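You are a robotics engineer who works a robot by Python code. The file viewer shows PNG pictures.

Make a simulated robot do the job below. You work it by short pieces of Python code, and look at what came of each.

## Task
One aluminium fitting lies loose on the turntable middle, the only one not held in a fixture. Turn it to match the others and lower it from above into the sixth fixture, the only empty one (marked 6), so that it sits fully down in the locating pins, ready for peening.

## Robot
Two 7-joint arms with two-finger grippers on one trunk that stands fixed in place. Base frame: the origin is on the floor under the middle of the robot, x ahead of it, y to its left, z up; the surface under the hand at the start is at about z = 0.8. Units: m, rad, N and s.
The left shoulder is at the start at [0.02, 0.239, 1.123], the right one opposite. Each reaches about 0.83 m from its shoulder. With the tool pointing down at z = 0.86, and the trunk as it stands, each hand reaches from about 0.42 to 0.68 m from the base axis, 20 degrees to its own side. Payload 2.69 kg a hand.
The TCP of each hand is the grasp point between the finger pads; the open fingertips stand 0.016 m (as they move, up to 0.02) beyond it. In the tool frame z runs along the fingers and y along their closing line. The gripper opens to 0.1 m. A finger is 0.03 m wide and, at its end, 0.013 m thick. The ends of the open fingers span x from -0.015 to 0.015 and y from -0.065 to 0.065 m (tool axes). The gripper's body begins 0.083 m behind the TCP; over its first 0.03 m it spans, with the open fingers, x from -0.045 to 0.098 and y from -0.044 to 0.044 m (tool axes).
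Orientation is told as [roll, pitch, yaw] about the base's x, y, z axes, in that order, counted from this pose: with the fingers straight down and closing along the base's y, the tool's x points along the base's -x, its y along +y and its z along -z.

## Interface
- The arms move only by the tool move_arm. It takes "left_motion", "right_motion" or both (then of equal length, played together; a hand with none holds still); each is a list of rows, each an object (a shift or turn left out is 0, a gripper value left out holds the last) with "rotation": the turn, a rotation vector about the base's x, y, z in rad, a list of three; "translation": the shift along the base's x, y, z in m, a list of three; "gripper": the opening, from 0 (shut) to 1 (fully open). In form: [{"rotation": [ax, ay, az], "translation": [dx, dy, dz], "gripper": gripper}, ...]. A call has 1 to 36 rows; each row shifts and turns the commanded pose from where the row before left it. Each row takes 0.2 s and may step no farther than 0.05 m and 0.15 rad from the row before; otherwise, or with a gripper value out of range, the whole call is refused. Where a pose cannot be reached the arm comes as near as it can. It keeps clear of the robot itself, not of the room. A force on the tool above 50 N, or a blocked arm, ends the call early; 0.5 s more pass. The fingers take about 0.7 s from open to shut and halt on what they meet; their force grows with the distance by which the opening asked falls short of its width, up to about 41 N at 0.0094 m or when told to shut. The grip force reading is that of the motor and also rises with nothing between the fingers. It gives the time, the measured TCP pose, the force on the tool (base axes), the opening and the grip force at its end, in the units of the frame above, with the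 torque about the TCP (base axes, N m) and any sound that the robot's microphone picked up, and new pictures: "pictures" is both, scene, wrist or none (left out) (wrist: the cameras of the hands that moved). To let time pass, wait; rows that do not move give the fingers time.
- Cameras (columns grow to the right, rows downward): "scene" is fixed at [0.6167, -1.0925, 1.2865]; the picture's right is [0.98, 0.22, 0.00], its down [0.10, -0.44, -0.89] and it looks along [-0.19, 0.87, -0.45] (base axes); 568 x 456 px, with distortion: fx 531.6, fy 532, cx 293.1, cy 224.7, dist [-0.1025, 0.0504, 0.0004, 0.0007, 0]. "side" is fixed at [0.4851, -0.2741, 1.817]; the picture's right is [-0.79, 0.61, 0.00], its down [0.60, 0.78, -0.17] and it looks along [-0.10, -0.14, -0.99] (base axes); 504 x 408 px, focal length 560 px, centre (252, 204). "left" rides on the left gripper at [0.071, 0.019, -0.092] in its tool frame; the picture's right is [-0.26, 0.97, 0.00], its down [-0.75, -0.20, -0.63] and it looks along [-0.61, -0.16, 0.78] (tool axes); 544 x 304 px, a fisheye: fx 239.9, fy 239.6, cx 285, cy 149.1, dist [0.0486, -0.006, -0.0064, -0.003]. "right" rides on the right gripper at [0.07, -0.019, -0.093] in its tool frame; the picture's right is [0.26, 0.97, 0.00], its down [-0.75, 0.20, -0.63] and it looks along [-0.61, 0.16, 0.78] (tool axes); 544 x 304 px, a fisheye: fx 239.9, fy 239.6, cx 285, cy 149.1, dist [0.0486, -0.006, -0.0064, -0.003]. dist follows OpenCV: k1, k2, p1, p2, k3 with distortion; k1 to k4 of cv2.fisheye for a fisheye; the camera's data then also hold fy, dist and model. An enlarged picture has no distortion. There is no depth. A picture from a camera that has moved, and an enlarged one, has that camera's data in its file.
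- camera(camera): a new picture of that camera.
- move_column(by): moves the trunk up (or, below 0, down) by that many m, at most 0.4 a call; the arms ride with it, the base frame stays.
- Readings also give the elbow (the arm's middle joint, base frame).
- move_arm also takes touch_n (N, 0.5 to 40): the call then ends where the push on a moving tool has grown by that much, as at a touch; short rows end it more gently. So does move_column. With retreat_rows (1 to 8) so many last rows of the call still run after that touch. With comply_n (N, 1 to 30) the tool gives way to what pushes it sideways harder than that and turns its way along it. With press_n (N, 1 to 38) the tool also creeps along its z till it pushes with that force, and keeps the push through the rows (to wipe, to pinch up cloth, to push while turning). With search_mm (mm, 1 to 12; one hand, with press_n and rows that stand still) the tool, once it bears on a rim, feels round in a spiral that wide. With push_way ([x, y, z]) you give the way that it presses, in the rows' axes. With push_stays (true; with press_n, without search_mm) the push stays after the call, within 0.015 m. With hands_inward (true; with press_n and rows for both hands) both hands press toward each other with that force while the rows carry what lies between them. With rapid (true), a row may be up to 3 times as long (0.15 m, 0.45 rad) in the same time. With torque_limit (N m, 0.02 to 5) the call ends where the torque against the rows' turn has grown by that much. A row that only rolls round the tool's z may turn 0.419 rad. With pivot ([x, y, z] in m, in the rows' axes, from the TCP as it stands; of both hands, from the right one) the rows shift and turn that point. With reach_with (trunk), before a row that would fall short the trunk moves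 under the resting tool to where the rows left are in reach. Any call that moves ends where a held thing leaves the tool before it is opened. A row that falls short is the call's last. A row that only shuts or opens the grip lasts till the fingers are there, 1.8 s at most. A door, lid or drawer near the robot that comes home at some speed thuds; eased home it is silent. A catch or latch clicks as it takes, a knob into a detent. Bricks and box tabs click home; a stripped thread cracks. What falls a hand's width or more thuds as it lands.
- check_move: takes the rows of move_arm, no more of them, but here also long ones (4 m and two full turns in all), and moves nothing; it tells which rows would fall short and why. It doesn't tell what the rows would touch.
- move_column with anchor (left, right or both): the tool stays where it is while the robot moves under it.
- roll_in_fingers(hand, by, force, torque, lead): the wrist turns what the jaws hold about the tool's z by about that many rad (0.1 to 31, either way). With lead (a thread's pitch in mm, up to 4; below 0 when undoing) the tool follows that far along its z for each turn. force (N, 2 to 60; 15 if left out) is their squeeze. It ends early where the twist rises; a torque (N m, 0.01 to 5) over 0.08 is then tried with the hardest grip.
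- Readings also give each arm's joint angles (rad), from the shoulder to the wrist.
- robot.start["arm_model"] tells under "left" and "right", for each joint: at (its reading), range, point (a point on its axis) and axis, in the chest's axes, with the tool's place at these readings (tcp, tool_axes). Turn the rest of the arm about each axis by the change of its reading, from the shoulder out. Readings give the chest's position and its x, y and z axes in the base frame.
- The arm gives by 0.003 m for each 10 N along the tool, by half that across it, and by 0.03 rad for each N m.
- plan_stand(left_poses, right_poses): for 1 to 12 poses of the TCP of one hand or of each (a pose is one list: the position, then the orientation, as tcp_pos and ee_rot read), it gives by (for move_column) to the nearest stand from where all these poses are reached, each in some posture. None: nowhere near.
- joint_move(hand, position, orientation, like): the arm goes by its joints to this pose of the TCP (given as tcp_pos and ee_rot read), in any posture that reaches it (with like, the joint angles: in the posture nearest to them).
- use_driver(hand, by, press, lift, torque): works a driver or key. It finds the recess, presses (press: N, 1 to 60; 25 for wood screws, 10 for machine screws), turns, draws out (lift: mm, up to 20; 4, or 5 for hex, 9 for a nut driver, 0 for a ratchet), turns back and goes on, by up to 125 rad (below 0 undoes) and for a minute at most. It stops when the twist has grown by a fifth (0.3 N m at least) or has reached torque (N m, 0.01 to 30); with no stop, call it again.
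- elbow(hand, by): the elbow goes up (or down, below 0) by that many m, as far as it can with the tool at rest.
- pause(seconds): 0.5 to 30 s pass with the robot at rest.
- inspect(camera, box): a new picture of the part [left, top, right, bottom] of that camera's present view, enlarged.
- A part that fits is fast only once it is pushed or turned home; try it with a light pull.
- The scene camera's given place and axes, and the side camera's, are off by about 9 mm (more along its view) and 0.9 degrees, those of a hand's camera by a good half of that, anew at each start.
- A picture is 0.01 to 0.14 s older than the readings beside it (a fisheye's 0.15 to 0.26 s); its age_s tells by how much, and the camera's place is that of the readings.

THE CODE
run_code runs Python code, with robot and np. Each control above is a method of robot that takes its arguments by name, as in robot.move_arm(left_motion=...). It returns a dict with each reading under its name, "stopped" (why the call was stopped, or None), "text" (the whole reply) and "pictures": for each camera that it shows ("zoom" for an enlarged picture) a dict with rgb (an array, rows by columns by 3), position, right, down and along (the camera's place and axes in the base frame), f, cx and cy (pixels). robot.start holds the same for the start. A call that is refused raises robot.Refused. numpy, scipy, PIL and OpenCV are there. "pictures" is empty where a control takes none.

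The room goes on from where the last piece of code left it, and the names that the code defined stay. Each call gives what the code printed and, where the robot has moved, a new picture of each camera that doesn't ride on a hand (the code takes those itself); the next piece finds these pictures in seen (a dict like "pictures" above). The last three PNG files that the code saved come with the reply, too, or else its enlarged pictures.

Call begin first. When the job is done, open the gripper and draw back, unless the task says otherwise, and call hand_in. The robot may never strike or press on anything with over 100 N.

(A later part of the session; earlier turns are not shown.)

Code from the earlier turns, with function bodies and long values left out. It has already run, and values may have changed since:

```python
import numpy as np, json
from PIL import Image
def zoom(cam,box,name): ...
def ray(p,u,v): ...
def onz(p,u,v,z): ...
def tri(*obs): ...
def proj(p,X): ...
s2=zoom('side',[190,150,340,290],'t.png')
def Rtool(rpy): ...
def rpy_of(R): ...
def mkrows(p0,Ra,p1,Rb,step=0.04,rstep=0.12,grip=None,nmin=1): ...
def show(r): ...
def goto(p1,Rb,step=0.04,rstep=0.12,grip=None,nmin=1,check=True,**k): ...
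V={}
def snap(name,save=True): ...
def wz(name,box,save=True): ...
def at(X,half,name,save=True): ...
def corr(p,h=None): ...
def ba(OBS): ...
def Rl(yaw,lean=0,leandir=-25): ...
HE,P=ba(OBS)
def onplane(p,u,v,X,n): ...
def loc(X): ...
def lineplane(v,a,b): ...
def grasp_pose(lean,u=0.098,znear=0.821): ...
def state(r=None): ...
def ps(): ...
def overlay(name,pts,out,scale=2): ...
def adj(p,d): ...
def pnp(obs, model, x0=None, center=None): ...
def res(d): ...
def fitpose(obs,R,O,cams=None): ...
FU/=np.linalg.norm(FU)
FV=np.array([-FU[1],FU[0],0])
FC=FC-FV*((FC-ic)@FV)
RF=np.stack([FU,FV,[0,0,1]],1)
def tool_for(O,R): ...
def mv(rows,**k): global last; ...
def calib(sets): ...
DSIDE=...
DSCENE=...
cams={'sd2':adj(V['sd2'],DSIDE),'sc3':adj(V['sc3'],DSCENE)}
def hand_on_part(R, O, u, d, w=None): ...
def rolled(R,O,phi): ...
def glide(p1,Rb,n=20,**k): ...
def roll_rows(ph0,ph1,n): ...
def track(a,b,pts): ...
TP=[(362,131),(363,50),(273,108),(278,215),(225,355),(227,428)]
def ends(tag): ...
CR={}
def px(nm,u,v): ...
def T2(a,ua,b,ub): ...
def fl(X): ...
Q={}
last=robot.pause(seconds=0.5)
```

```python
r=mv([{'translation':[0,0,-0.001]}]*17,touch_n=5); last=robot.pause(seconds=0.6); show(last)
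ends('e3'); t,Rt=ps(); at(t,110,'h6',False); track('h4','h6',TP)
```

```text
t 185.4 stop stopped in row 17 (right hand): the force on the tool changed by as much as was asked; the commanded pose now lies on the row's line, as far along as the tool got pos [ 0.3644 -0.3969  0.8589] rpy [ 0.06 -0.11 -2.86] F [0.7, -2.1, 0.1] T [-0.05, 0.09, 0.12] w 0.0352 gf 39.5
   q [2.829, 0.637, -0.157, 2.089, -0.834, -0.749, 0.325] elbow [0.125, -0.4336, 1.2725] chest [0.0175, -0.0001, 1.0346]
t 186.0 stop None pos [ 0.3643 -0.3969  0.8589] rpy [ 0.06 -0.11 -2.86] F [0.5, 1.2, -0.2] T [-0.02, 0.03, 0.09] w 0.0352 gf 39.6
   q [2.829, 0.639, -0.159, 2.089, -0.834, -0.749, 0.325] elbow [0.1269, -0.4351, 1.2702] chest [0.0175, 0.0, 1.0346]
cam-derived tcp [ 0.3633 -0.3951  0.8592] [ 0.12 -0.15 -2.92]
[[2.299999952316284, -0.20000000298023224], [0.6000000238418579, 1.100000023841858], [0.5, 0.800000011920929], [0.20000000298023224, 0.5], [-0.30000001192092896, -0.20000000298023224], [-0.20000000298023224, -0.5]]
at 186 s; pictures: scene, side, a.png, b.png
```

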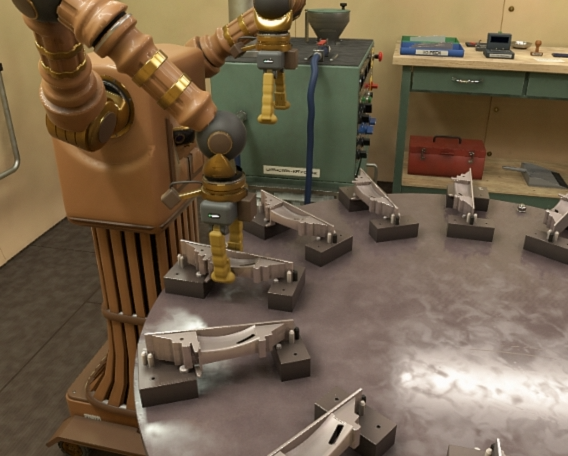

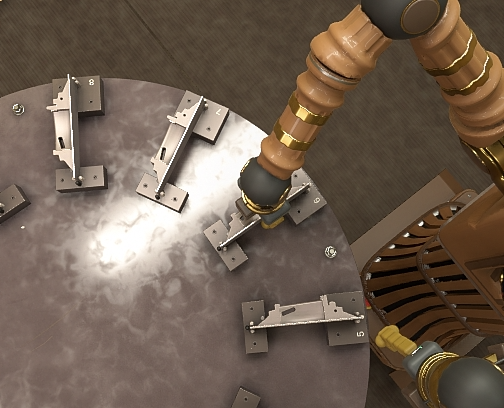

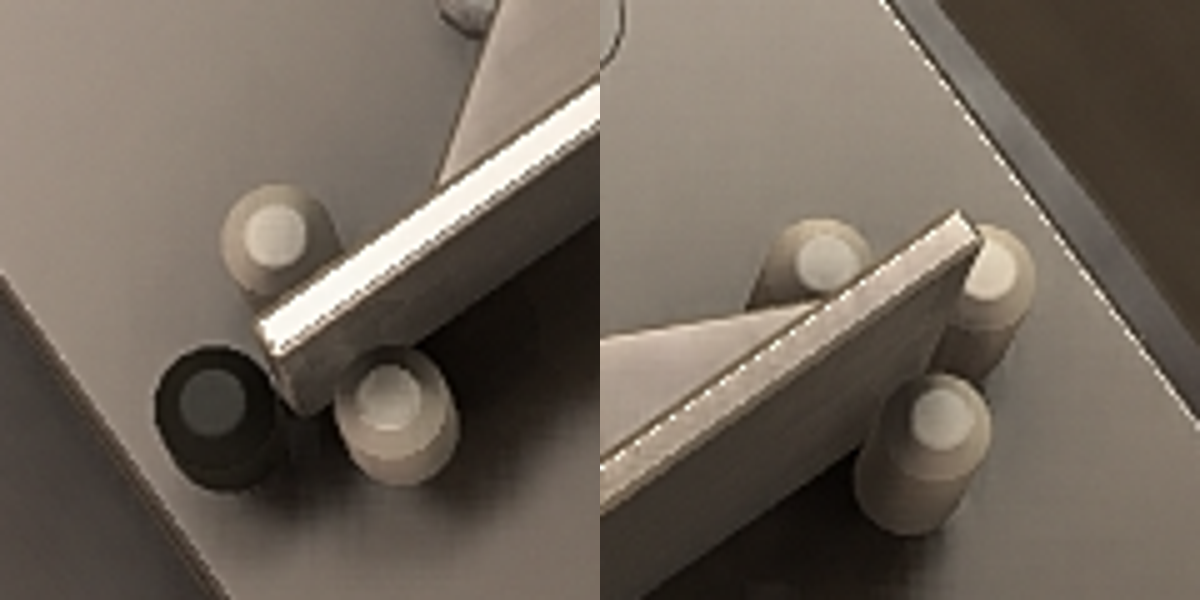

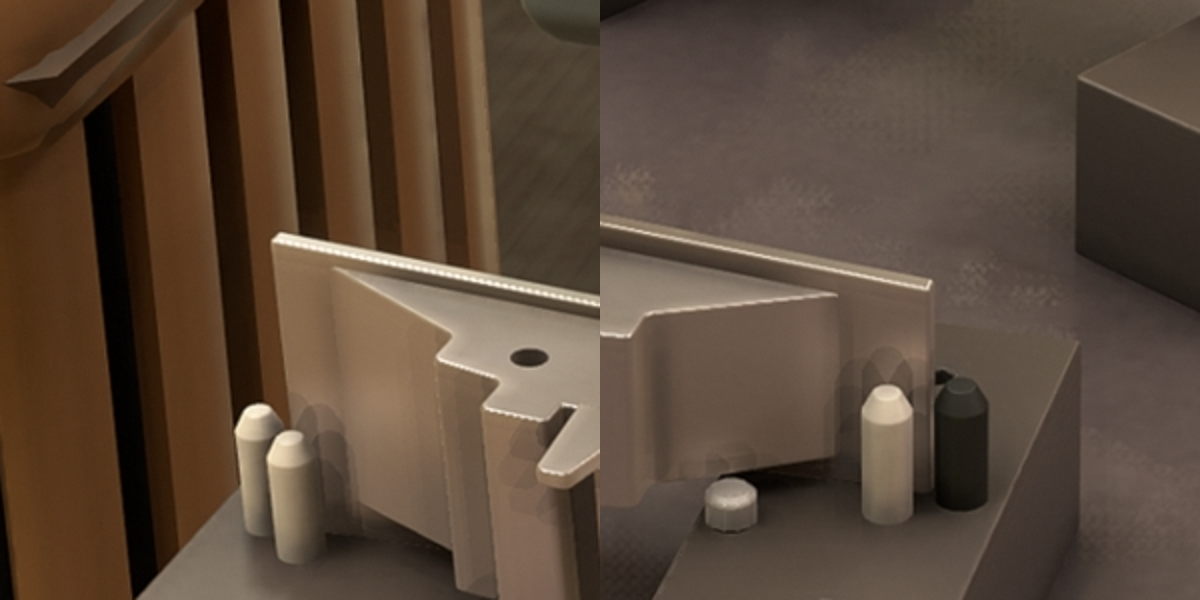

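```python
for n,(a_,ua,b_,ub) in {'Stop':('e3si',(266,338),'e3ci',(931,284)),'Htop':('e3so',(970,226),'e3co',(274,238))}.items():
    X,e=T2(a_,ua,b_,ub); print(n,fl(X),e)
mv([{'gripper':0.2},{'gripper':0.3},{'gripper':0.36},{'gripper':0.42},{'gripper':0.5},{'gripper':0.6},{},{}])
mv([{'translation':[0,0,0.005]}]*4+[{'translation':[0,0,0.012]}]*5+[{'gripper':1.0},{},{}],touch_n=4)
ends('e4'); t,Rt=ps(); snap('v14')
```

```text
Stop [-95.7  -0.4  31.9] [0.0004, 0.0004]
Htop [95.4 -0.5 46.8] [0.0002, 0.0002]
t 188.1 stop None pos [ 0.3646 -0.397   0.8584] rpy [ 0.    0.11 -3.27] F [0.5, 0.6, -0.5] T [0.04, -0.05, -0.01] w 0.0605 gf 0.2
   q [2.824, 0.635, -0.157, 2.086, -0.831, -0.749, 0.328] elbow [0.1279, -0.4346, 1.2675] chest [0.0175, 0.0, 1.0346]
t 193.1 stop None pos [ 0.3633 -0.3949  0.9372] rpy [-0.11  0.69 -3.15] F [-0.7, 0.0, -1.2] T [0.0, 0.0, 0.01] w 0.1002 gf 0.2
   q [3.002, 0.604, -0.129, 2.025, -0.702, -0.988, 0.239] elbow [0.0852, -0.428, 1.2943] chest [0.0174, 0.0, 1.0346]
cam-derived tcp [ 0.3638 -0.3959  0.9364] [-0.05  0.57 -3.14]
at 193 s; pictures: scene, side, a.png, b.png, v14.png
```

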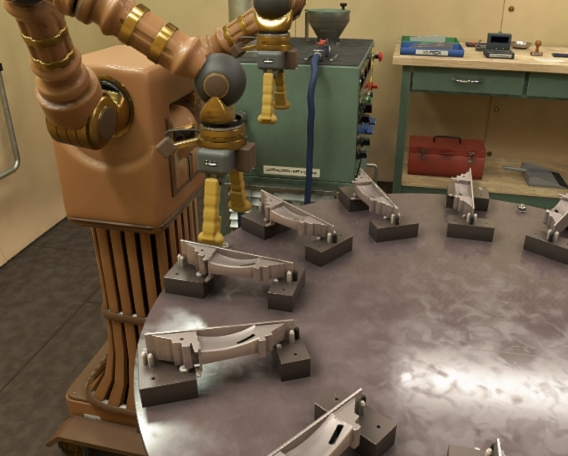

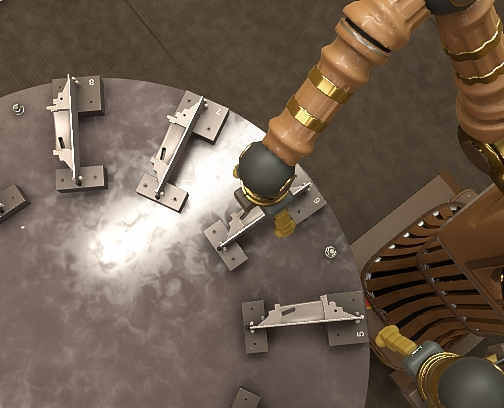

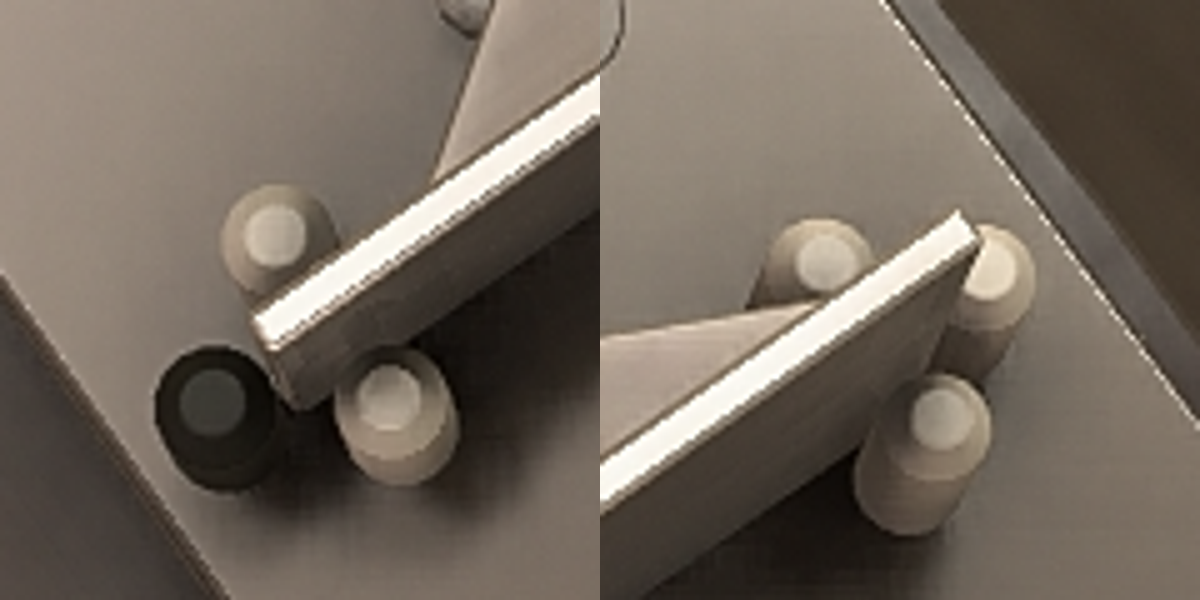

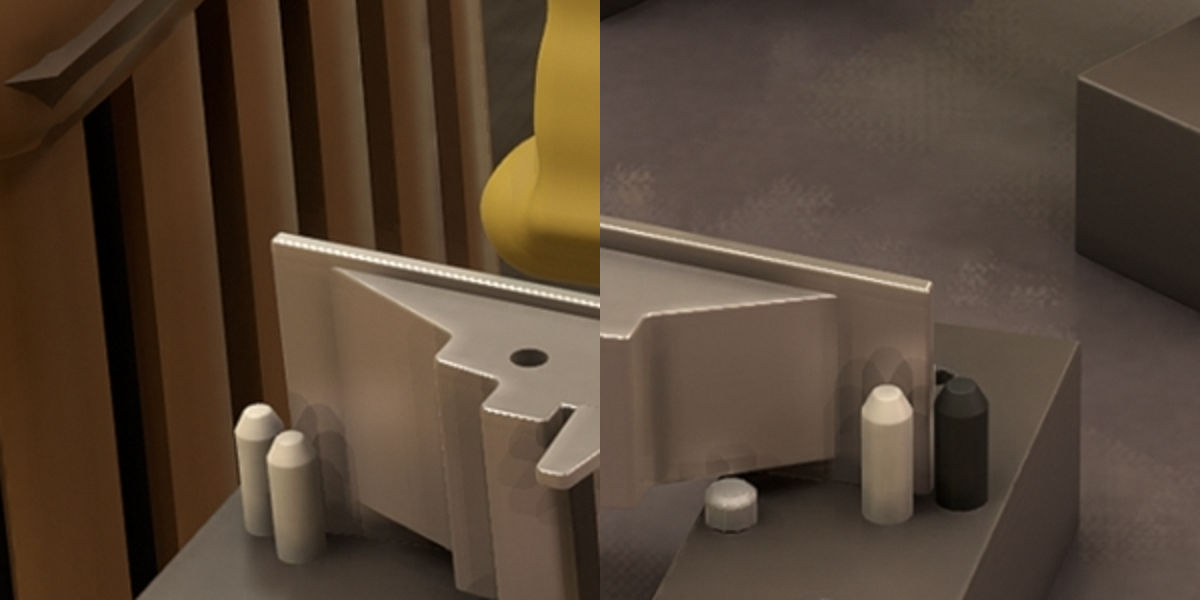

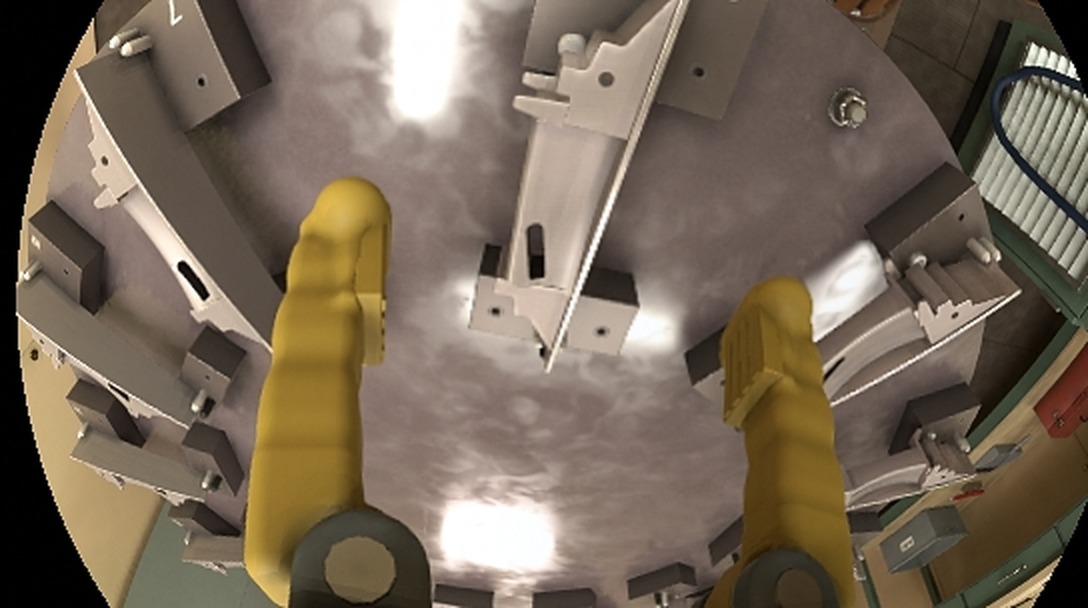

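```python
last=robot.move_column(by=0.09); show(last)
goto([0.30,-0.42,1.10],Rl(0),step=0.025); last=robot.pause(seconds=2); show(last)
zoom('side',[130,70,380,360],'a.png'); zoom('scene',[130,180,370,410],'b.png'); zoom('scene',[155,225,315,320],'c.png')
```

```text
t 194.7 stop None pos [ 0.3637 -0.3946  1.0252] rpy [-0.06  0.86 -3.09] F [0.3, -0.3, -0.4] T [0.0, -0.04, -0.02] w 0.1002 gf 0.0
   q [3.002, 0.609, -0.129, 2.03, -0.709, -0.988, 0.246] elbow [0.0854, -0.427, 1.3804] chest [0.0182, -0.0015, 1.1247]
t 197.0 stop None pos [ 0.3004 -0.4212  1.1021] rpy [-0.11 -0.06  0.11] F [0.2, -0.1, -0.2] T [-0.04, -0.02, 0.03] w 0.1002 gf 0.1
   q [3.002, -0.087, -0.716, 2.079, 0.199, -1.007, -0.812] elbow [0.0858, -0.2285, 1.4418] chest [0.018, -0.0015, 1.1252]
t 199.0 stop None pos [ 0.3004 -0.4212  1.1022] rpy [-0.11  0.06  0.11] F [0.2, 0.1, -0.1] T [0.02, -0.02, -0.02] w 0.1002 gf 0.0
   q [3.002, -0.087, -0.716, 2.077, 0.197, -1.009, -0.812] elbow [0.0858, -0.2285, 1.4418] chest [0.0181, -0.0015, 1.1252]
at 199 s; pictures: scene, side, a.png, b.png, c.png
```

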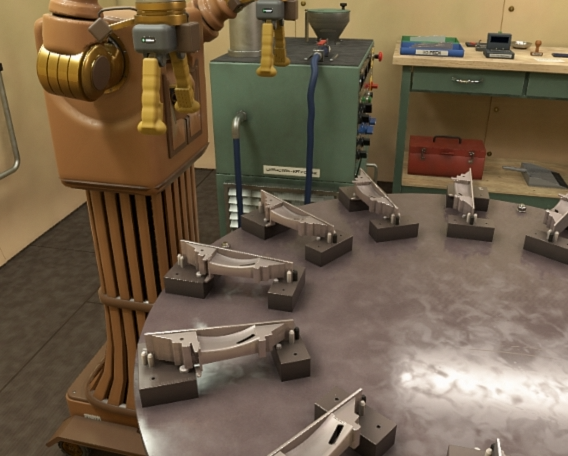

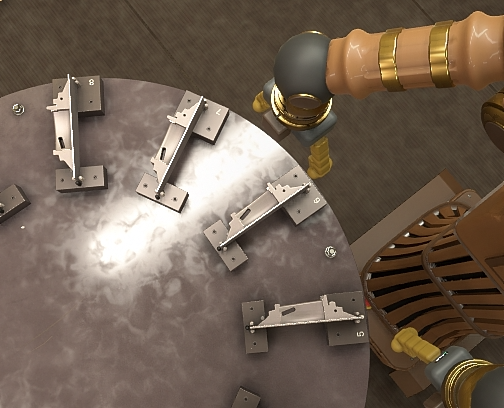

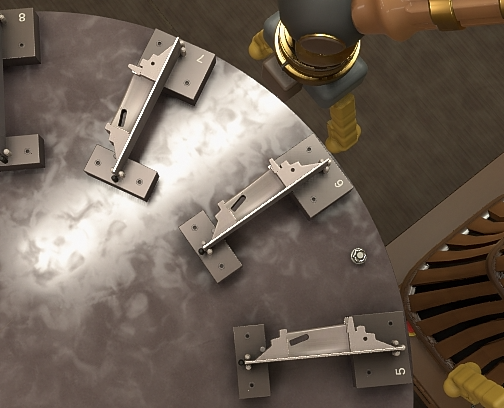

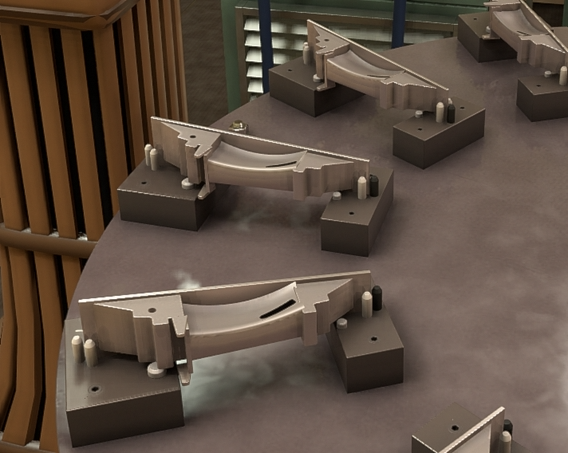

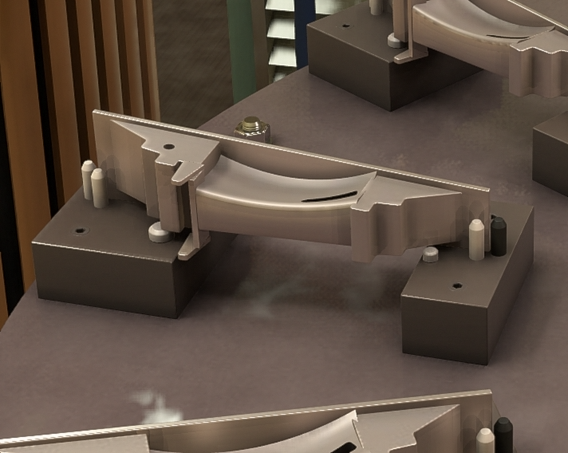

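Request:
hand_in()

```text
Handed in.
```

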